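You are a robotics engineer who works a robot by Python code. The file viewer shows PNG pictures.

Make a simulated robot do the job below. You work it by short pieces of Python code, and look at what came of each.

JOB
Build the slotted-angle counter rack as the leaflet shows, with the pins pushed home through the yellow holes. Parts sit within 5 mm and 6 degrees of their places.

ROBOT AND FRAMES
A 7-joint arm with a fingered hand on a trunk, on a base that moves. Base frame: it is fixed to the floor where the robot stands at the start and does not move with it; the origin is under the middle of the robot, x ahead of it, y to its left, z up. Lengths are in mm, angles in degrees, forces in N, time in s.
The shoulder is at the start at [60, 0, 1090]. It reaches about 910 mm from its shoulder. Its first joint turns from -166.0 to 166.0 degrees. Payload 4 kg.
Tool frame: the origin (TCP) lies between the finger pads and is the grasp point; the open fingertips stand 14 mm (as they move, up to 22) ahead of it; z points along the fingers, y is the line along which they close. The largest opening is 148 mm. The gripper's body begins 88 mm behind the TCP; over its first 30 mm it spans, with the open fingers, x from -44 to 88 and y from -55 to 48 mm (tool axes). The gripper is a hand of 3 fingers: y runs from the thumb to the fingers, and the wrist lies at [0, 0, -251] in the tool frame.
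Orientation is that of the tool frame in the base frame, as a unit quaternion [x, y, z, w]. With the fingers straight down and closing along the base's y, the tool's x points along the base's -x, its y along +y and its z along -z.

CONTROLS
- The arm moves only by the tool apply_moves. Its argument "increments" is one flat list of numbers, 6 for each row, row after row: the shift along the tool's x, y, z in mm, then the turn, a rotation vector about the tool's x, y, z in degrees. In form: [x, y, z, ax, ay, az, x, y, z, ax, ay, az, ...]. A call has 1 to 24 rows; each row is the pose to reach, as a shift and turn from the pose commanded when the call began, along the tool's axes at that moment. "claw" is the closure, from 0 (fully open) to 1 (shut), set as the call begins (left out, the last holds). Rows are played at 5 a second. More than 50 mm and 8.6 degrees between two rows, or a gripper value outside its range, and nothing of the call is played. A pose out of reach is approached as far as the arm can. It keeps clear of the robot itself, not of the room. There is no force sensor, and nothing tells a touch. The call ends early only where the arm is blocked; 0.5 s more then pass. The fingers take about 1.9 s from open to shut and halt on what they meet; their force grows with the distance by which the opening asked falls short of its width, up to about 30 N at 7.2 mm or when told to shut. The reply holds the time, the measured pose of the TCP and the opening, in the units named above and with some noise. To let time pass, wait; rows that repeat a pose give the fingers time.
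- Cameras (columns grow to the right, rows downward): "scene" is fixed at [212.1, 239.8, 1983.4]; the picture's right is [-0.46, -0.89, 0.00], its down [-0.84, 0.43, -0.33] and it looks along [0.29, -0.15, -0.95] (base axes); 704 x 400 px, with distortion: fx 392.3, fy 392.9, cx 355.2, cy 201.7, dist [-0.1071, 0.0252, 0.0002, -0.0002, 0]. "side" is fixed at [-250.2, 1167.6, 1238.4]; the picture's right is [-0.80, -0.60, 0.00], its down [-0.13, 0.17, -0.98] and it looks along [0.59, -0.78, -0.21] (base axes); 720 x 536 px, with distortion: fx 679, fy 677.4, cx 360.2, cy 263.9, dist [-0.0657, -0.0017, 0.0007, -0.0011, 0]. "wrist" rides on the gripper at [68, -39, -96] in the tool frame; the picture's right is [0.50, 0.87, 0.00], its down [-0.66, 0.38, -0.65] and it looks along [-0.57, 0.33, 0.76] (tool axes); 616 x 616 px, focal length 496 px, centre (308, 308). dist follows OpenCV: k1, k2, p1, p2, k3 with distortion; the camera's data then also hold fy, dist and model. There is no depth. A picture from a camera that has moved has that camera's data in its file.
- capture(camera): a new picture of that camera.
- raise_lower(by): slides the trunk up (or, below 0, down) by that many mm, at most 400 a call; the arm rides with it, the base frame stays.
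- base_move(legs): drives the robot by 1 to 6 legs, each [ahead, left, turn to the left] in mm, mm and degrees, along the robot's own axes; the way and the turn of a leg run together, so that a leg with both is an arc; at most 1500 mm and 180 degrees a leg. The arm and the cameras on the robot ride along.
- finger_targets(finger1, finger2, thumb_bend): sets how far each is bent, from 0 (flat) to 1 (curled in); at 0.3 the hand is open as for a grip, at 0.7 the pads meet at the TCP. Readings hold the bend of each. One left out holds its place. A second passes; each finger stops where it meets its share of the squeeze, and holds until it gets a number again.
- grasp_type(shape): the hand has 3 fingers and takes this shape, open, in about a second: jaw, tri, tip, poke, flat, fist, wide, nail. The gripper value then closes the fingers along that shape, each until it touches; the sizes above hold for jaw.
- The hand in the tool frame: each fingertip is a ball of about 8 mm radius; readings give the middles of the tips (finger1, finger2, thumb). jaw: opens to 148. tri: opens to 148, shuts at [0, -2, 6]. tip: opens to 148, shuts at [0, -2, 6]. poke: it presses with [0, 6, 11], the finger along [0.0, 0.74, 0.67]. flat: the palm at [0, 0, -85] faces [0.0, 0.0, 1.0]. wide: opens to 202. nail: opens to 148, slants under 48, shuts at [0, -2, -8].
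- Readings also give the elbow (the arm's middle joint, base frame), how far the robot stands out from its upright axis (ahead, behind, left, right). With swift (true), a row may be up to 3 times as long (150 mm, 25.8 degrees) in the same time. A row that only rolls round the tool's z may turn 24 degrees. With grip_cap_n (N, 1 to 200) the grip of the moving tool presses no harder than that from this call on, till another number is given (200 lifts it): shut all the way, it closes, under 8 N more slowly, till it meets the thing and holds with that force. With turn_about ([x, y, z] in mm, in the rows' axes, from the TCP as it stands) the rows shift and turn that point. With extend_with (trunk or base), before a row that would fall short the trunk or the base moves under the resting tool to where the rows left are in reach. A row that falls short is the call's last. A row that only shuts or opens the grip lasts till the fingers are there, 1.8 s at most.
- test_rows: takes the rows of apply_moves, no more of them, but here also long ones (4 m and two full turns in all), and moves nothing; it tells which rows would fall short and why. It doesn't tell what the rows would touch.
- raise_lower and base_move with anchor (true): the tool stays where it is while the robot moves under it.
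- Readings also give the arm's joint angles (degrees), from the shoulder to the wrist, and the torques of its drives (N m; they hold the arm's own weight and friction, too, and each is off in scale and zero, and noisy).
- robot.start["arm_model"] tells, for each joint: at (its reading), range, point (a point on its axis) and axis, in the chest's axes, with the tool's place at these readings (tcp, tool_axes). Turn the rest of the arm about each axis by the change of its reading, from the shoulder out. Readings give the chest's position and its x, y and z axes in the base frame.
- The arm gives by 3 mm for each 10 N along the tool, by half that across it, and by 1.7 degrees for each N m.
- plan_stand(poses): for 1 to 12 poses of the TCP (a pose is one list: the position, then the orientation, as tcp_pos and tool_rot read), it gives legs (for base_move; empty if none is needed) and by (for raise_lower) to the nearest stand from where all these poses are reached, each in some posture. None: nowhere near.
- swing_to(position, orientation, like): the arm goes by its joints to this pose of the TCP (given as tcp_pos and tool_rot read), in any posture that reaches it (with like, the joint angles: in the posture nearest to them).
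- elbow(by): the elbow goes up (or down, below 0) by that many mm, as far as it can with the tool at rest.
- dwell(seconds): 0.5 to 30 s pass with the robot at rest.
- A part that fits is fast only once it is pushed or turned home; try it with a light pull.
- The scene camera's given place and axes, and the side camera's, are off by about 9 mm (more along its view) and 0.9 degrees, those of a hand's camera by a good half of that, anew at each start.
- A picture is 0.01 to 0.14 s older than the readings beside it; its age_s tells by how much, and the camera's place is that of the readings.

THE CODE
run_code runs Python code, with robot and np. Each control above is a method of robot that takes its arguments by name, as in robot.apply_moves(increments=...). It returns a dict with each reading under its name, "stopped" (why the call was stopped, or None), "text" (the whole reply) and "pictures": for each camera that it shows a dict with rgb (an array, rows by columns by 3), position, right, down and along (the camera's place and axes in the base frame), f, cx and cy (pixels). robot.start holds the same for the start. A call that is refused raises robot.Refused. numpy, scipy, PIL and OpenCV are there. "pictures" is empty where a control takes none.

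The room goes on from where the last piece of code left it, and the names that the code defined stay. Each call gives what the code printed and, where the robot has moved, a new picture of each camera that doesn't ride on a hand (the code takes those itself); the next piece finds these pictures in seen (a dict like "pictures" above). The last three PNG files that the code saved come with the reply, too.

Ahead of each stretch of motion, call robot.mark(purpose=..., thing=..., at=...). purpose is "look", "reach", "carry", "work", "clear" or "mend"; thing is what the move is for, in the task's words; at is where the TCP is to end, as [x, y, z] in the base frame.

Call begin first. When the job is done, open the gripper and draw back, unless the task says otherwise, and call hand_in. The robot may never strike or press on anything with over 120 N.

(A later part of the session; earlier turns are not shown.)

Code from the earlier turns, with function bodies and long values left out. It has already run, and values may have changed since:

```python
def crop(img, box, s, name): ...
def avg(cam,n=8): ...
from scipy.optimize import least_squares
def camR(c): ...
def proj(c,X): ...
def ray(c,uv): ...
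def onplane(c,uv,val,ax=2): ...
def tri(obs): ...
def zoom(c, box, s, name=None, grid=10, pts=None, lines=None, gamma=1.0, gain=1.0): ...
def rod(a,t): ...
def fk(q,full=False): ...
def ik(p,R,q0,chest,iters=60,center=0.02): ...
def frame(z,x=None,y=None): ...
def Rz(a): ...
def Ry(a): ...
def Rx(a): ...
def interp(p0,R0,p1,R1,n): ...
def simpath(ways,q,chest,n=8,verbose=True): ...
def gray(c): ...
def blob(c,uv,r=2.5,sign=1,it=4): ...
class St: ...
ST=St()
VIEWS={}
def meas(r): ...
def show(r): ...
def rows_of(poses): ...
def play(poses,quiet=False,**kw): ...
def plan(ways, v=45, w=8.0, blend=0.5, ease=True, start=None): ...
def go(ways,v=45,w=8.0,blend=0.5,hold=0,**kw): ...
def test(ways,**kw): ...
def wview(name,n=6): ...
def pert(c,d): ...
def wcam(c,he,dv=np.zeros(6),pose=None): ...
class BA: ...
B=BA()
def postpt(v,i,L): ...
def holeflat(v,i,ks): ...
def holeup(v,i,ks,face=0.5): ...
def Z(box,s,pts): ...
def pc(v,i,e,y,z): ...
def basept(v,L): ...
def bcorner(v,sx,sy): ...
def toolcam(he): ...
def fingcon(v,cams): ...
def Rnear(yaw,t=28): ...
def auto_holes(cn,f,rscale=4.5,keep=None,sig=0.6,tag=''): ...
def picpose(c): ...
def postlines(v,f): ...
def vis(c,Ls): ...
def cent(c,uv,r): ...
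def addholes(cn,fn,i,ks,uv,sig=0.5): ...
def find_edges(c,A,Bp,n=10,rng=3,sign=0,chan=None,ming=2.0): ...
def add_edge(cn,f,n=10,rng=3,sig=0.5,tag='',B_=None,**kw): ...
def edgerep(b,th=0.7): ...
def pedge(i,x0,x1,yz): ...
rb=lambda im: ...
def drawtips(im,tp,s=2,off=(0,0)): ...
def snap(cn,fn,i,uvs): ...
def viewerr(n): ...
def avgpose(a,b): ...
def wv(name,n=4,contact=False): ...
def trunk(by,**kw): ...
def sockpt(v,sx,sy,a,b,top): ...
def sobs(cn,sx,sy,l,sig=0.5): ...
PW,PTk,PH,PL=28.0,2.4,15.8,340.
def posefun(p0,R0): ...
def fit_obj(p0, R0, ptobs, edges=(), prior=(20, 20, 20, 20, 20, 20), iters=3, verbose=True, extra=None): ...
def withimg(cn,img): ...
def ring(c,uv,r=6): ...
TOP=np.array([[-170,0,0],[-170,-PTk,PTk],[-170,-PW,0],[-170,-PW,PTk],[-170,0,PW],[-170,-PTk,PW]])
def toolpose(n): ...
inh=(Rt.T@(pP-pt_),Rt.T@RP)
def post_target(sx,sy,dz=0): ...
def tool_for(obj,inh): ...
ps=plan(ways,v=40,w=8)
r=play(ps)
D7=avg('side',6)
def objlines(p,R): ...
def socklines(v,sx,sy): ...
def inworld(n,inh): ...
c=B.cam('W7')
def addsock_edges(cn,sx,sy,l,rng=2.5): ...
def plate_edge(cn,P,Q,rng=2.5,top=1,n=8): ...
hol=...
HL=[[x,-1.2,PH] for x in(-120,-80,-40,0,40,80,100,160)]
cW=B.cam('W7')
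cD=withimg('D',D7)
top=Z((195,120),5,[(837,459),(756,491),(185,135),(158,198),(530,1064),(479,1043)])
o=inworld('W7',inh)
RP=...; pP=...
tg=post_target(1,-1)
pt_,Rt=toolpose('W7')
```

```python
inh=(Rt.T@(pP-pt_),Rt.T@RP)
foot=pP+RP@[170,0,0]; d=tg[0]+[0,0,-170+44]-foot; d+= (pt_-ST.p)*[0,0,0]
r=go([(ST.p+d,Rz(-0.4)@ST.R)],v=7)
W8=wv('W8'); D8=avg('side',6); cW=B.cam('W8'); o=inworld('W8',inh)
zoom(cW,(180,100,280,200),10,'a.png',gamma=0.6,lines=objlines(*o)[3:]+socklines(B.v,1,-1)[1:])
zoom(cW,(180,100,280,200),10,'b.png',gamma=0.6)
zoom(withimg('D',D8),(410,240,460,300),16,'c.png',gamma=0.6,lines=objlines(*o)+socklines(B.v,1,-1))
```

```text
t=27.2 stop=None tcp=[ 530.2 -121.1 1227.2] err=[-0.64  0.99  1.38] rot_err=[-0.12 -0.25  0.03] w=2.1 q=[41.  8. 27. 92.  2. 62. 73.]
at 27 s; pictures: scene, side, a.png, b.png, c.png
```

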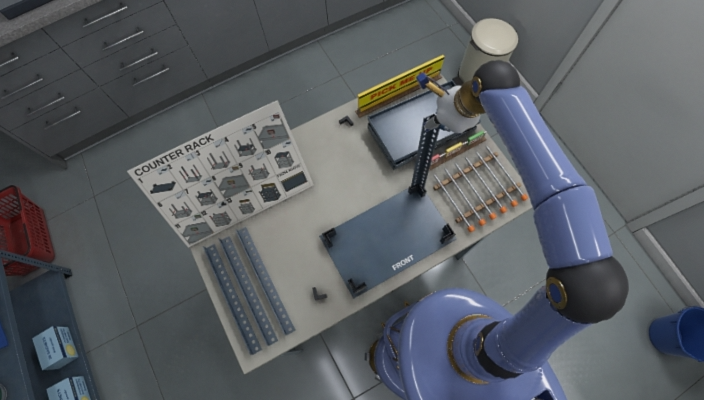

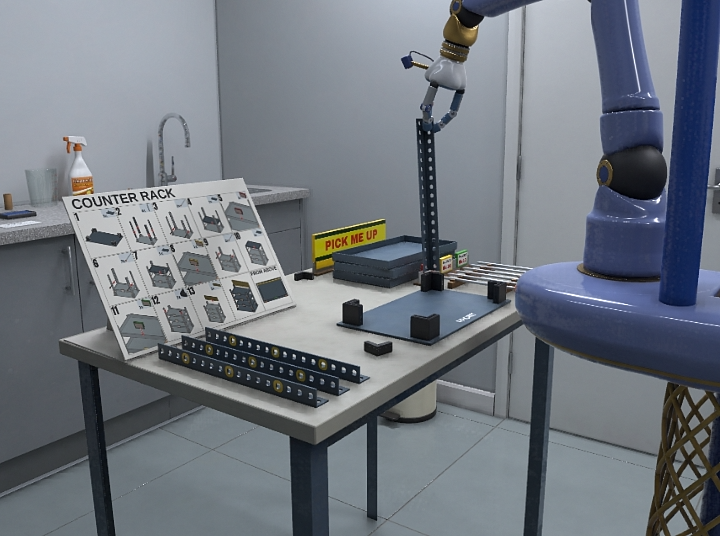

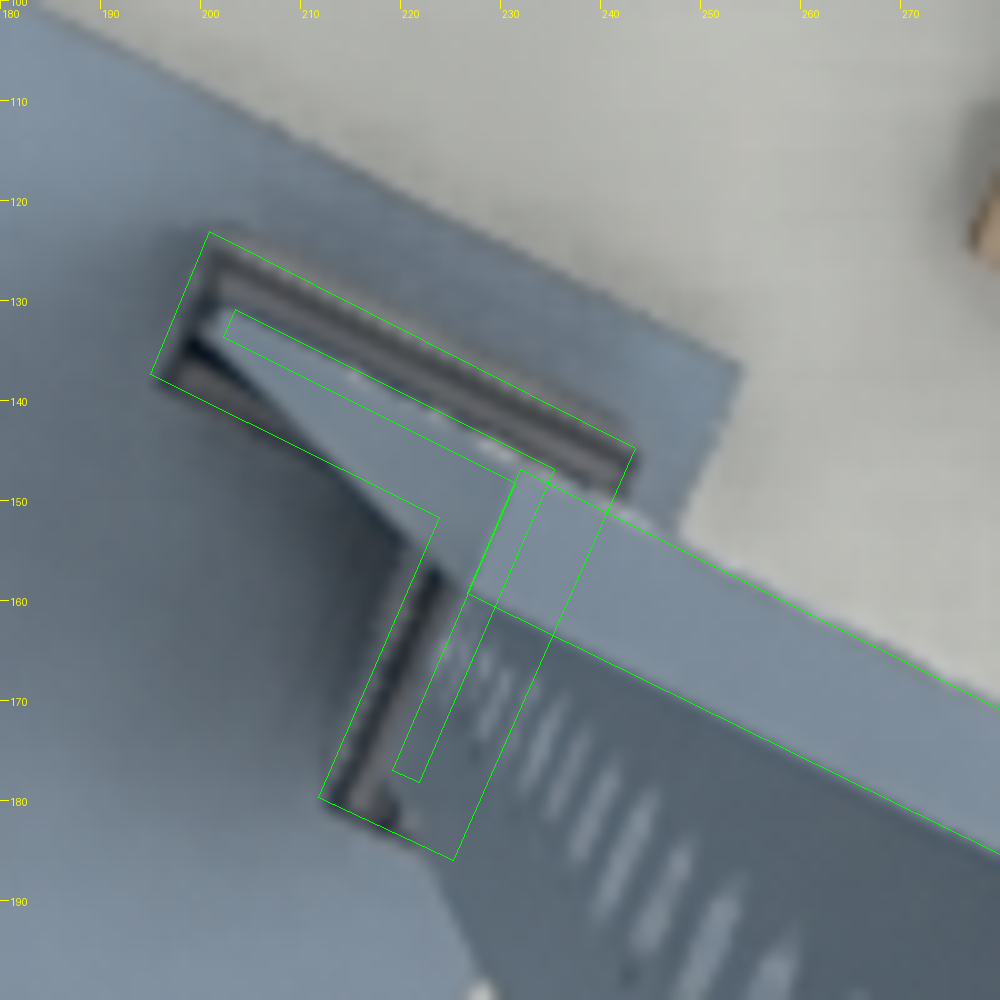

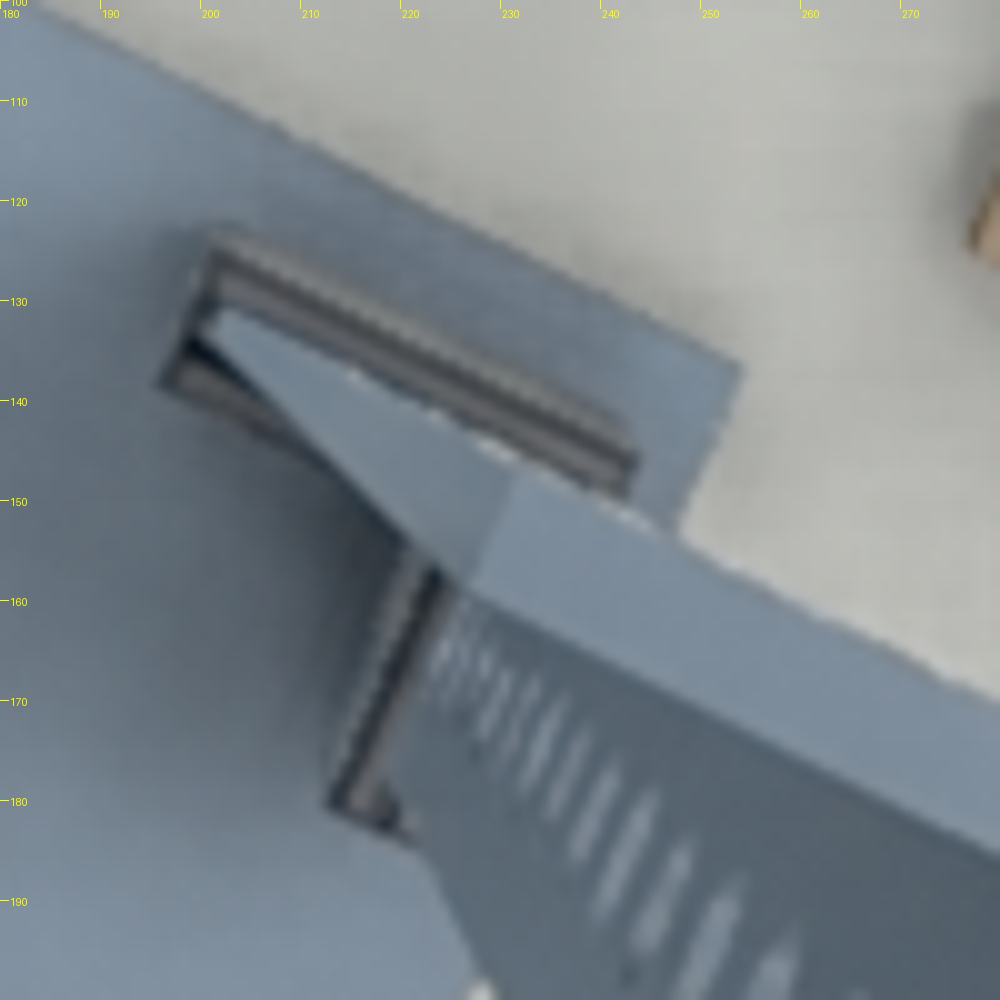

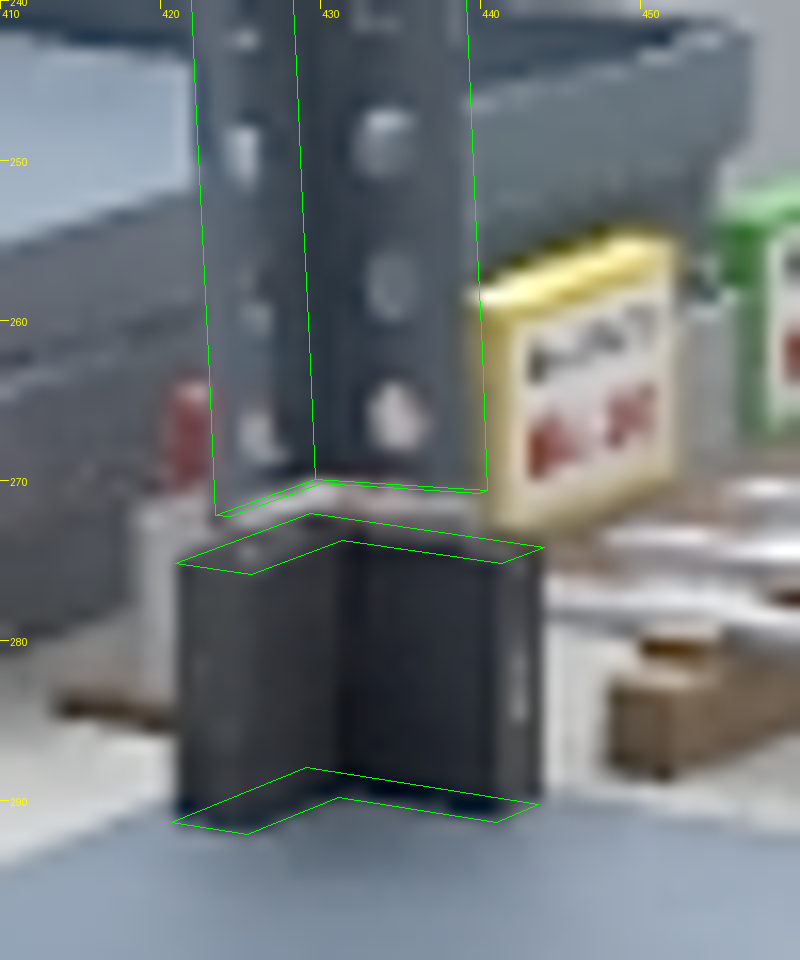

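```python
def obj_about_foot(foot,R): return foot-R@[170,0,0],R
tg=post_target(1,-1); foot0=tg[0]+[0,0,-170]
pc0,Rc0=ST.p+ST.R@inh[0],ST.R@inh[1]; footc=pc0+Rc0@[170,0,0]; print('commanded foot',footc,'target',foot0)
f1=footc+[0,-0.8,0]; f1[2]=foot0[2]+27
f2=np.array([f1[0],f1[1],foot0[2]+16]); f3=np.array([f1[0],f1[1],foot0[2]+1])
robot.mark(purpose='work',thing='press the first post into its socket',at=list(np.round(tool_for(tg,inh)[0])))
r=go([tool_for(obj_about_foot(f1,Rc0),inh),tool_for(obj_about_foot(f2,tg[1]),inh),tool_for(obj_about_foot(f3,tg[1]),inh)],v=8,blend=0.3)
print(r['fingertips'],r['joint torques'])
def chk(name,tg):
    W=wv(name); D=avg('side',6); cD=withimg('D',D); cW=B.cam(name)
    return cW,cD
cW,cD=chk('W9',tg)
zoom(cW,(150,60,400,350),4,'a.png',gamma=0.7,lines=objlines(*tg)+socklines(B.v,1,-1)[1:])
zoom(cD,(400,120,470,300),7,'b.png',gamma=0.6,lines=objlines(*tg)+socklines(B.v,1,-1),pts=[tg[0]+tg[1]@[x,-1.2,PH] for x in range(-160,161,20)])
```

```text
commanded foot [ 525.54 -119.    900.19] target [ 525.07 -119.75  856.62]
t=29.4 stop=None tcp=[ 501.4 -121.3 1203.2] err=[-5.18  0.8  20.45] rot_err=[-0.28 -1.24 -0.11] w=6.7 q=[ 44.   1.  25. 106.  10.  50.  65.]
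[[6.2, 6.3, 4.9], [0.7, 5.6, 3.5], [0.1, -2.1, -1.4]] [-0.16, 15.6, 0.86, 17.0, -1.47, 3.41, -0.14]
at 29 s; pictures: scene, side, a.png, b.png
```

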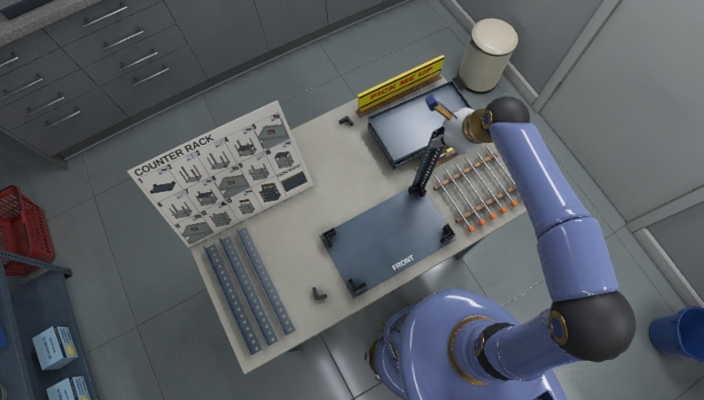

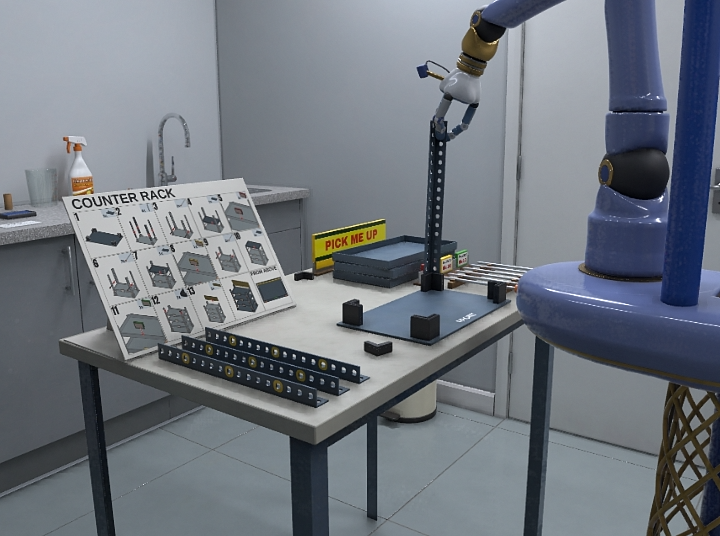

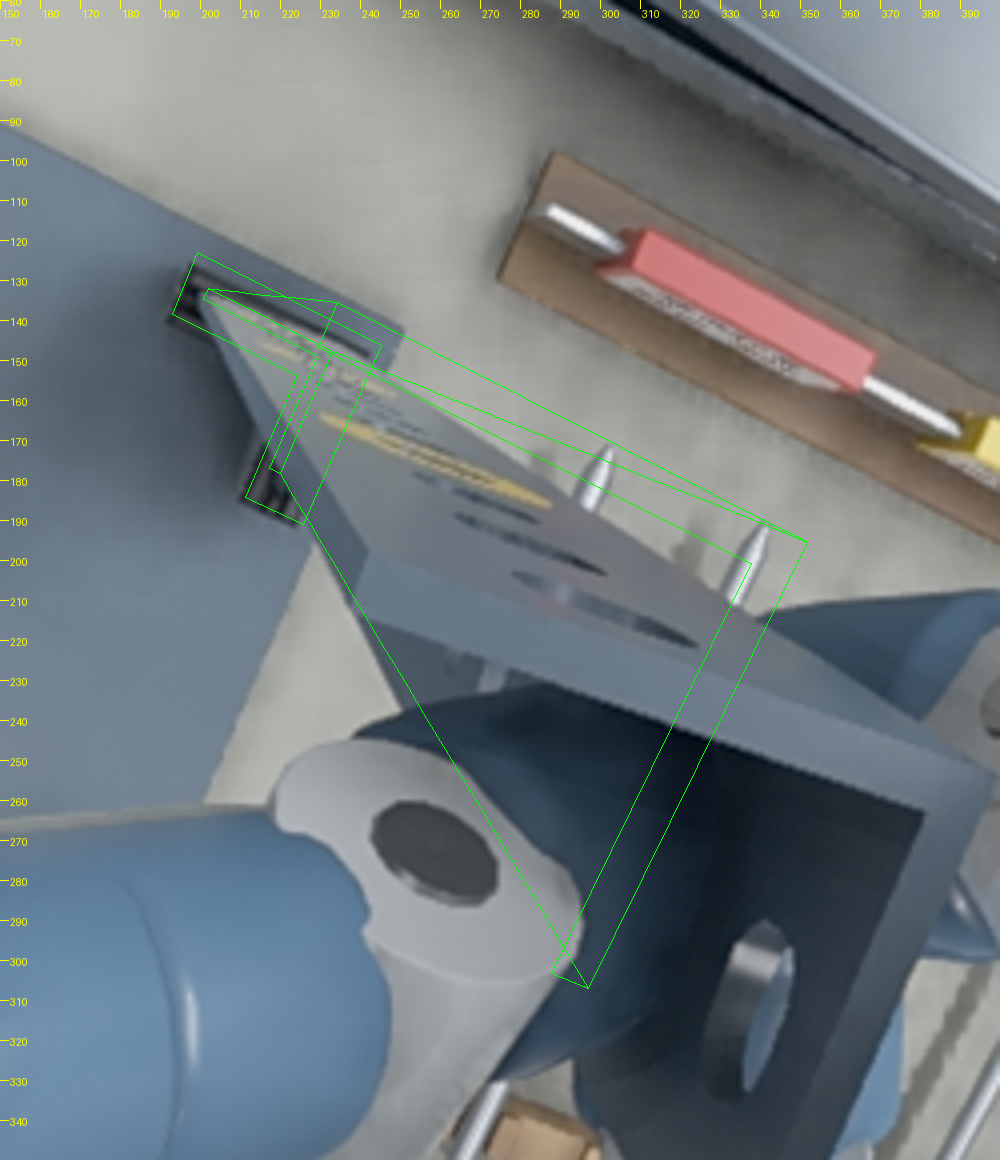

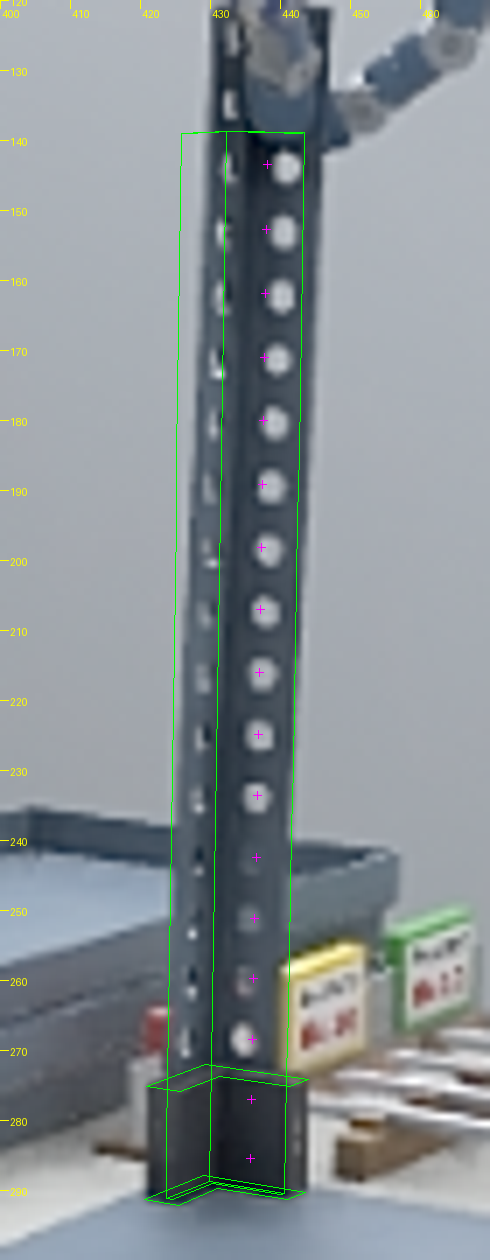

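```python
zoom(cW,(185,115,255,195),14,'a.png',gamma=0.55)
zoom(cD,(410,250,455,300),20,'b.png',gamma=0.5)
zoom(B.cam('W7'),(198,84,268,154),16,'c.png',gamma=0.4)
```

```text
at 29 s; pictures: a.png, b.png, c.png
```

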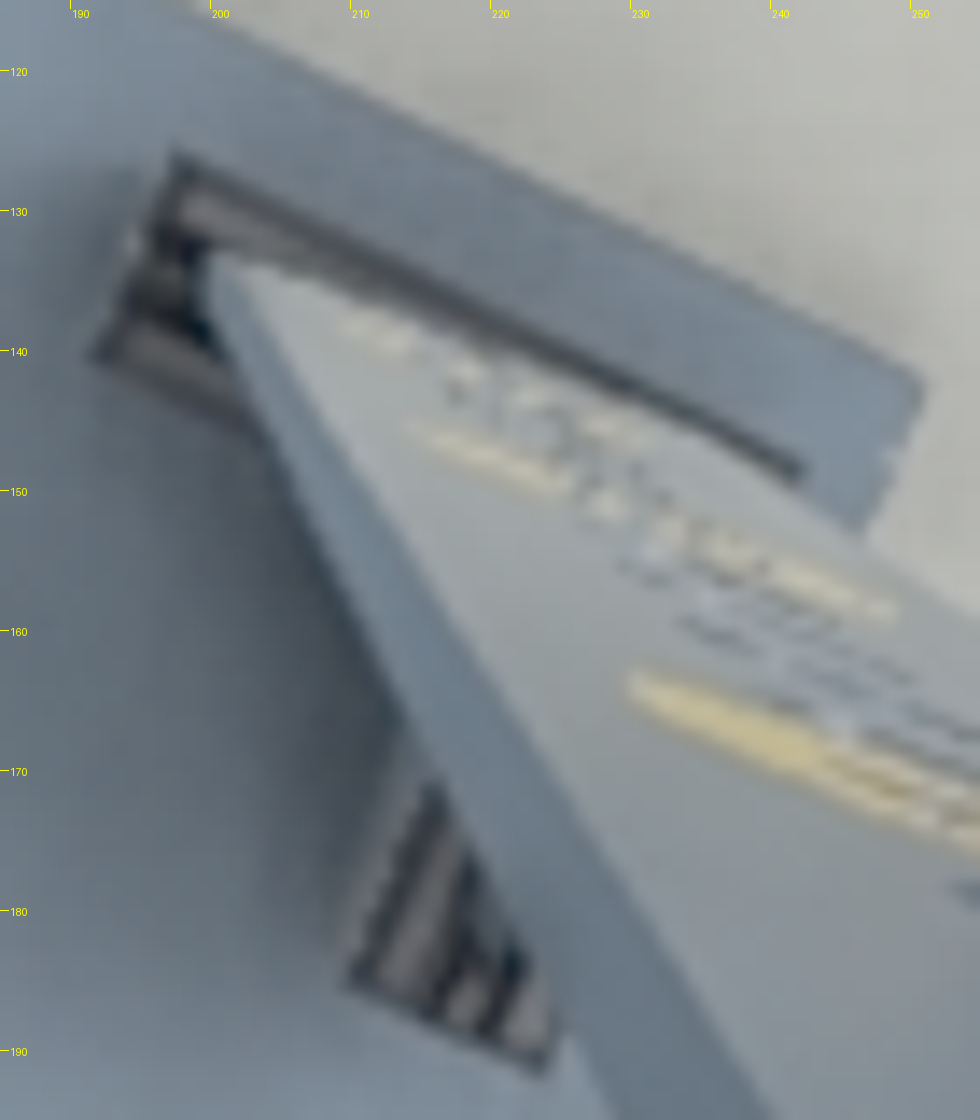

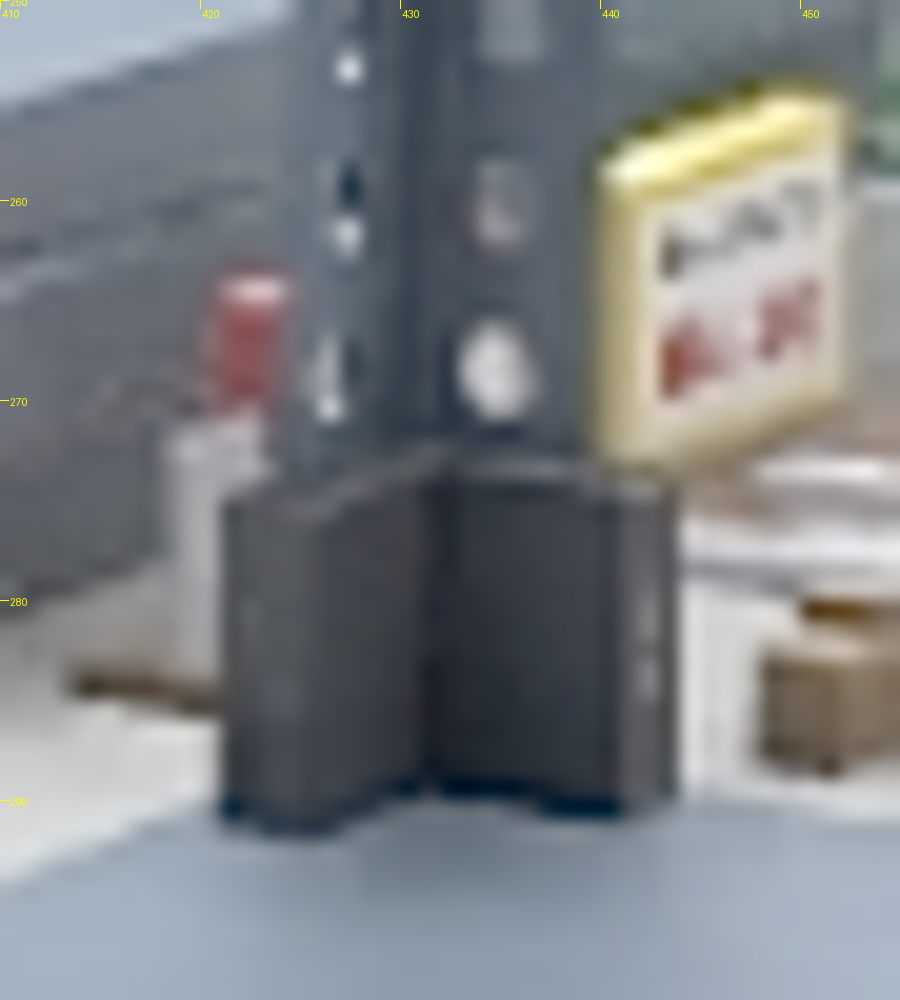

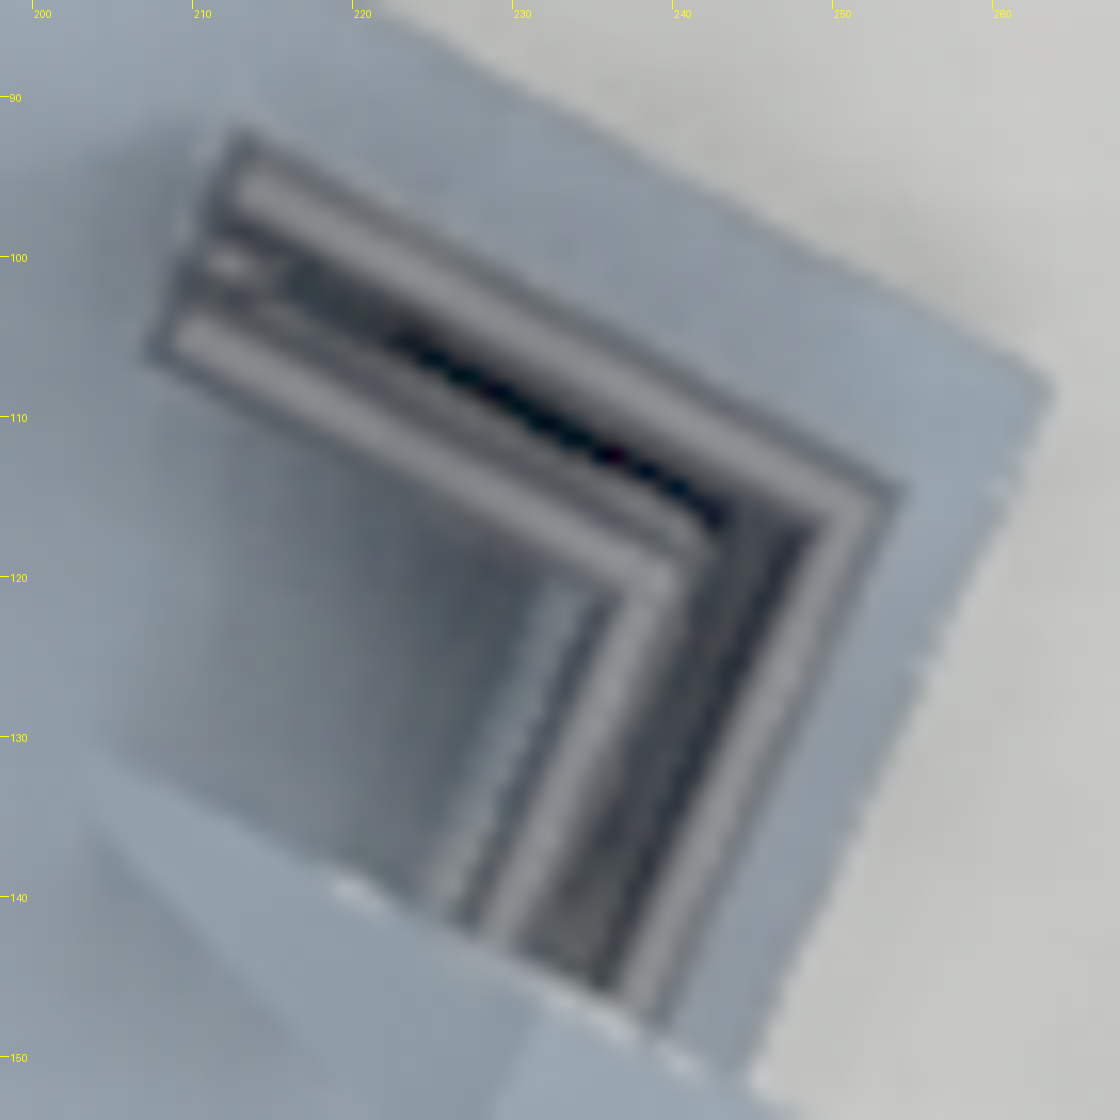

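```python
robot.mark(purpose='mend',thing='first post: lift the foot off the socket rim and aim again',at=[528,-122,1216])
Rh=VIEWS['W8']['cmd'][1]
r=go([([506,-122.5,1204],ST.R),([527.5,-122.6,1208],Rh),([528,-122.6,1217],Rh)],v=9,blend=0.3,hold=3)
print(r['fingertips'],r['joint torques'])
cW,cD=chk('W10',tg)
zoom(cW,(180,100,420,380),4,'a.png',gamma=0.7)
zoom(cW,(180,110,270,200),12,'b.png',gamma=0.55)
zoom(cD,(400,110,470,300),7,'c.png',gamma=0.6)
```

```text
t=32.2 stop=None tcp=[ 528.6 -122.9 1216.3] err=[ 0.6 -0.3 -0.7] rot_err=[-0.15  0.09  0.14] w=2.8 q=[46.  8. 32. 94.  1. 60. 74.]
[[8.0, 1.5, 4.8], [2.2, 2.6, 2.9], [0.3, -5.4, 2.6]] [0.54, -15.87, 0.96, -9.71, 0.22, -0.55, -0.06]
at 32 s; pictures: scene, side, a.png, b.png, c.png
```

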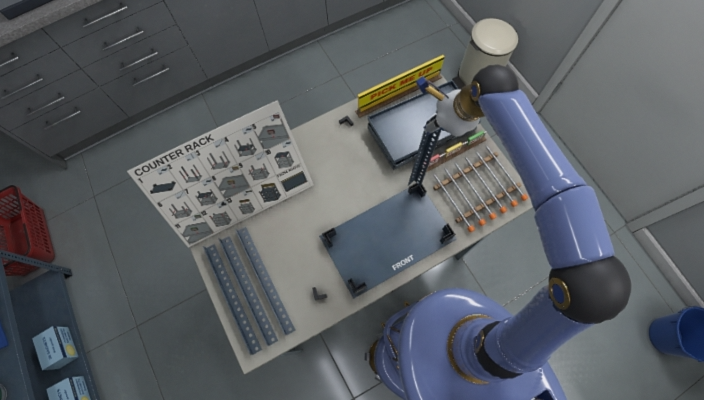

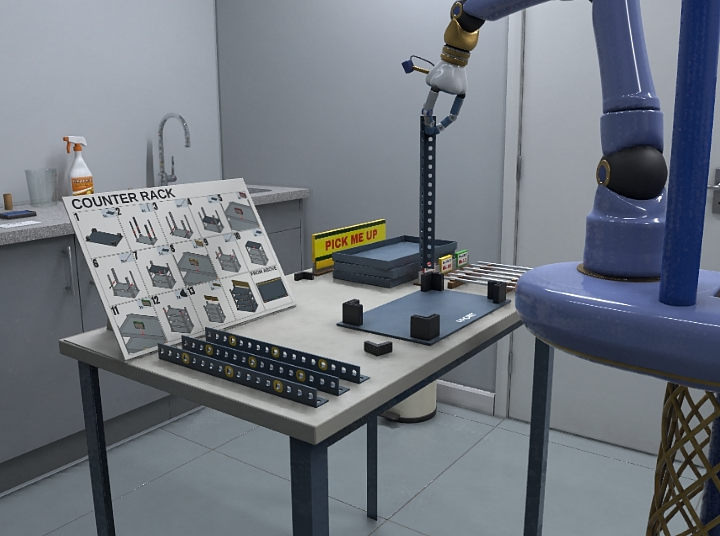

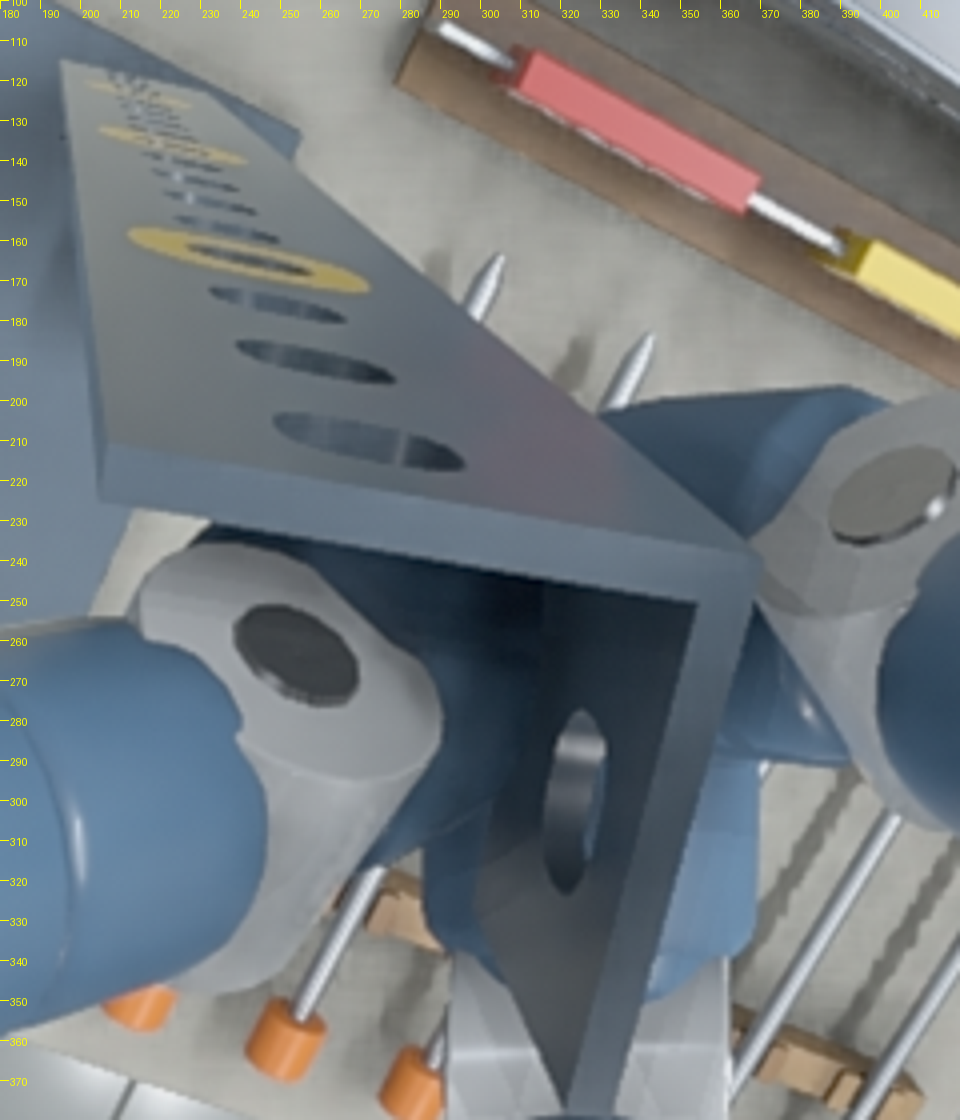

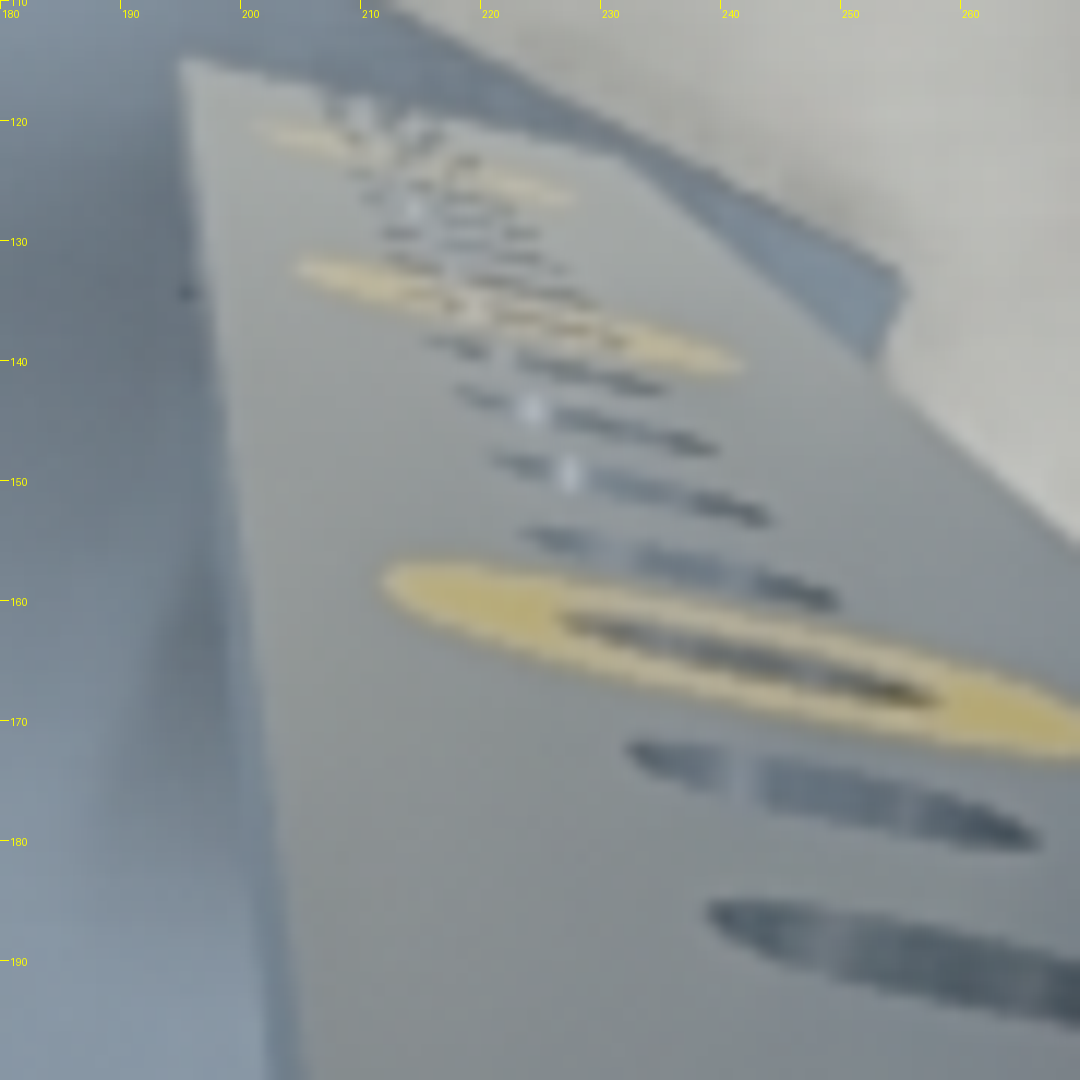

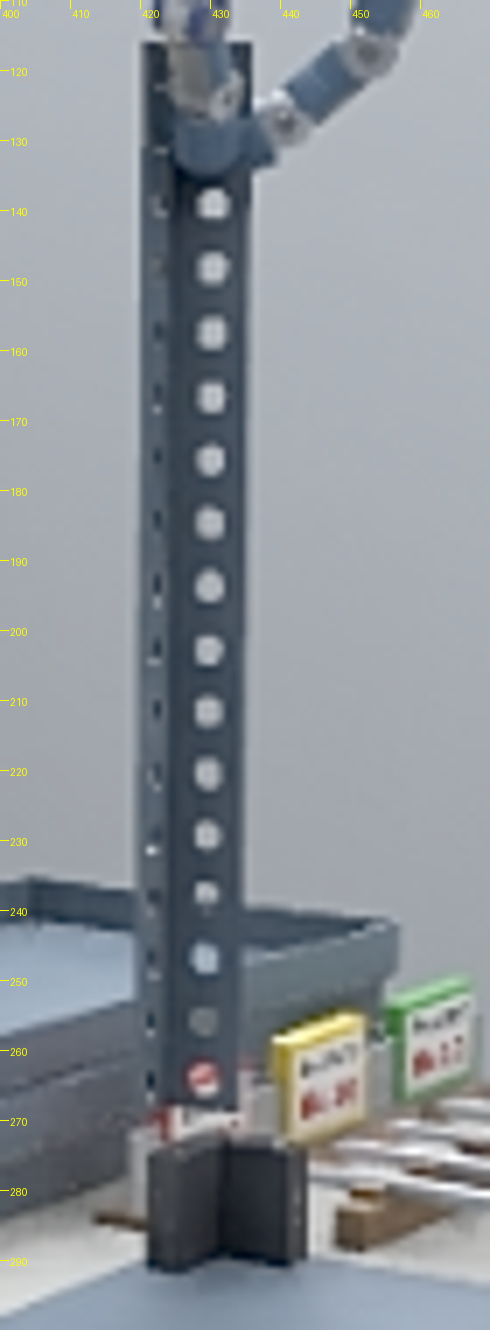

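```python
def refine_view(cn,edges=(),pts=(),rng=3,prior=(.7,.7,.7,.18,.18,.18),verbose=True):
    # refine only this view's pose against fixed world edges/points
    dv=B.v['v'+cn].copy()
    for it in range(2):
        c=wcam(VIEWS[cn],B.v['he'],dv); E=[]
        for e in edges:
            A,Bp=np.array(e[0],float),np.array(e[1],float); kw=e[3] if len(e)>3 else dict(chan=rb)
            f=find_edges(c,A,Bp,e[2],rng if it==0 else 1.5,**kw)
            if f: E.append((np.array([A+(Bp-A)*x[0] for x in f]),np.array([x[1] for x in f]),np.array([x[2] for x in f])))
        def res(d,det=False):
            c=wcam(VIEWS[cn],B.v['he'],d); o=[d/np.array(prior)]
            for X,P,N in E:
                e=((proj(c,X)-P)*N).sum(1); o.append(e/0.4)
                if det: print(' vedge',len(e),e.mean().round(2),np.abs(e).max().round(2),end=';')
            for X,uv in pts:
                e=(proj(c,X)-uv).ravel(); o.append(e/0.4)
                if det: print(' vpt',e,end=';')
            return np.concatenate(o)
        dv=least_squares(res,dv,loss='soft_l1',f_scale=1.5).x
    B.v['v'+cn]=dv
    if verbose: res(dv,True); print('\nview delta',dv)
    return B.cam(cn)
def pl(P,Q,n=8,top=1):
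    bd=B.v['bd']; X=basept(B.v,[[P[0]*bd[0],P[1]*bd[1],bd[2]*top],[Q[0]*bd[0],Q[1]*bd[1],bd[2]*top]]); return (X[0],X[1],n)
# check how the earlier aiming picture was registered
c8=refine_view('W8',[pl((1,-0.97),(1,-0.3)),pl((0.97,-1),(0.85,-1),3)],[(bcorner(B.v,1,-1),(254.6,136.7))])
cW=refine_view('W10',[pl((1,-0.8),(1,-0.3))],[(bcorner(B.v,1,-1),(255.8,133.2))])
top=Z((180,100),4,[(760,552),(697,602),(108,443),(99,498)])
low=Z((180,110),12,[(181,56),(624,157)])
hol=np.array([blob(cD,p,2.5) for p in Z((400,110),7,[(213,203),(212,332),(211,459),(209,586),(208,711),(207,834),(206,958),(203,1078)])])
HL=[[x,-1.2,PH] for x in(-120,-80,-40,0,40,80,120,160)]
o=inworld('W10',inh)
pP,RP=fit_obj(o[0],o[1],[(cD,HL,hol,0.6),(cW,[[170,-PW,0],[170,0,0]],low,0.4),(cW,TOP[:4],top,1.2)])
print(pP+RP@[170,0,0],tg[0]+[0,0,-170],RP[:,0]*100,RP[:,1]*100,tg[1][:,1]*100)
pt_,Rt=toolpose('W10'); print('grip in post',RP.T@(pt_+Rt@[2,-2,4]-pP))
zoom(c8,(180,110,260,195),12,'a.png',gamma=0.55,lines=socklines(B.v,1,-1)[1:]+objlines(*post_target(1,-1,40))[4:])
```

```text
vedge 8 0.01 0.18; vedge 3 0.11 0.28; vpt [0.2  0.14];
view delta [ 0.09  0.28 -0.03  0.13 -0.04 -0.08]
 vedge 8 -0.01 0.13; vpt [ 0.01 -0.13];
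view delta [-0.01  0.16 -0.02  0.07  0.01  0.11]
pts 8 mean [0.01 0.07] max 0.19
pts 2 mean [-0.01  0.  ] max 0.4
pts 4 mean [0.04 0.02] max 0.84
sd [0.16 0.15 0.38 0.05 0.04 0.41]
[ 538.59 -107.96  905.14] [ 525.07 -119.75  856.62] [ -2.19   3.13 -99.93] [ 27.72 -96.01  -3.61] [  2.59 -99.97   0.  ]
grip in post [-138.42   -1.03   14.12]
at 32 s; pictures: a.png
```

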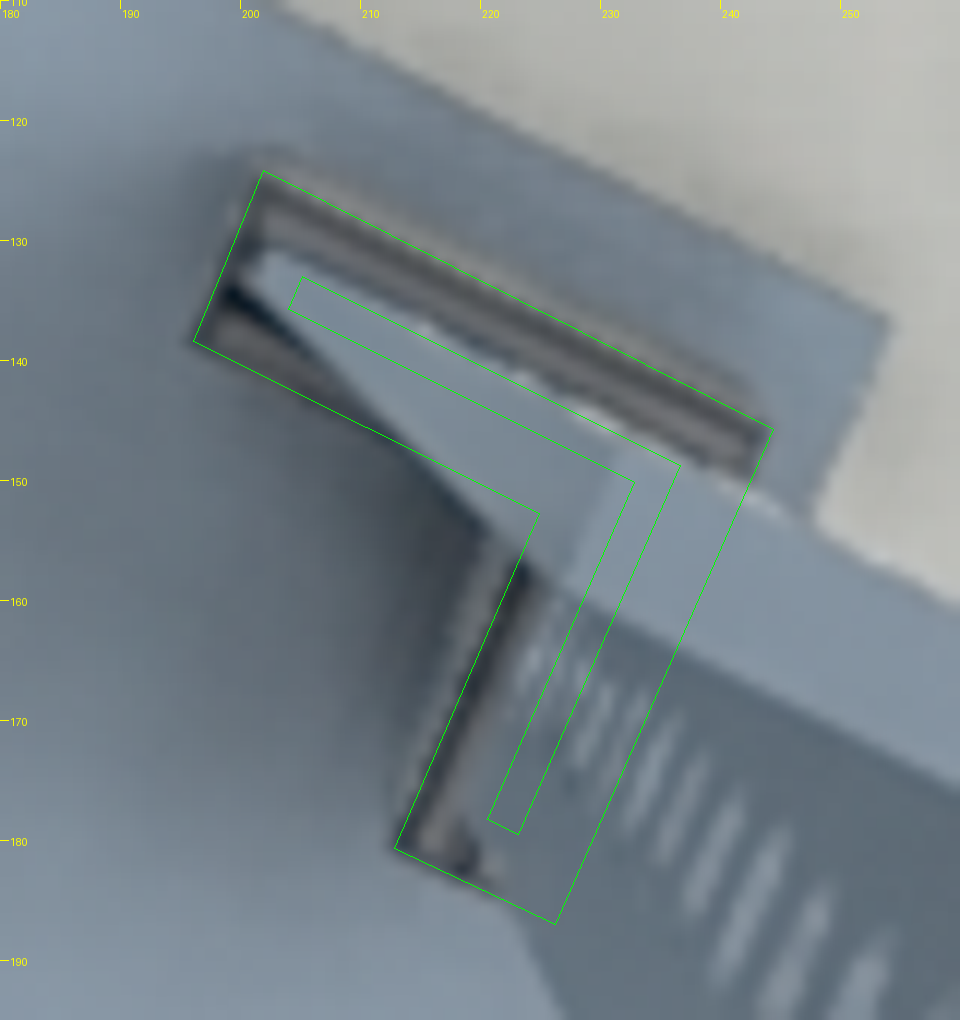

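```python
def correct(name,obj,target):
    # commanded pose that takes the measured object pose to the target pose
    pc,Rc=VIEWS[name]['cmd']; Rd=target[1]@obj[1].T
    return target[0]+Rd@(pc-obj[0]),Rd@Rc
inh=(Rt.T@(pP-pt_),Rt.T@RP)
Rg=tg[1]@Ry(-0.5); print(Rg[:,0])
t1=obj_about_foot(foot0+[0,0,44],Rg)
r=go([correct('W10',(pP,RP),t1)],v=6,w=3,hold=2); print(r['fingertips'])
cW,cD=chk('W11',tg); o=inworld('W11',inh)
zoom(cW,(180,100,420,380),4,'a.png',gamma=0.7,lines=objlines(*o))
zoom(cW,(180,100,270,190),12,'b.png',gamma=0.55)
zoom(cD,(400,110,470,300),7,'c.png',gamma=0.6,lines=objlines(*o)[3:])
```

```text
[-0.01 -0.   -1.  ]
t=33.9 stop=None tcp=[ 509.5 -119.6 1211.8] err=[-0.21  0.41 -0.82] rot_err=[0.01 0.13 0.09] w=2.8 q=[ 43.   4.  30. 100.  -5.  57.  93.]
[[8.0, 1.5, 4.8], [2.2, 2.6, 2.9], [0.3, -5.4, 2.6]]
at 34 s; pictures: scene, side, a.png, b.png, c.png
```

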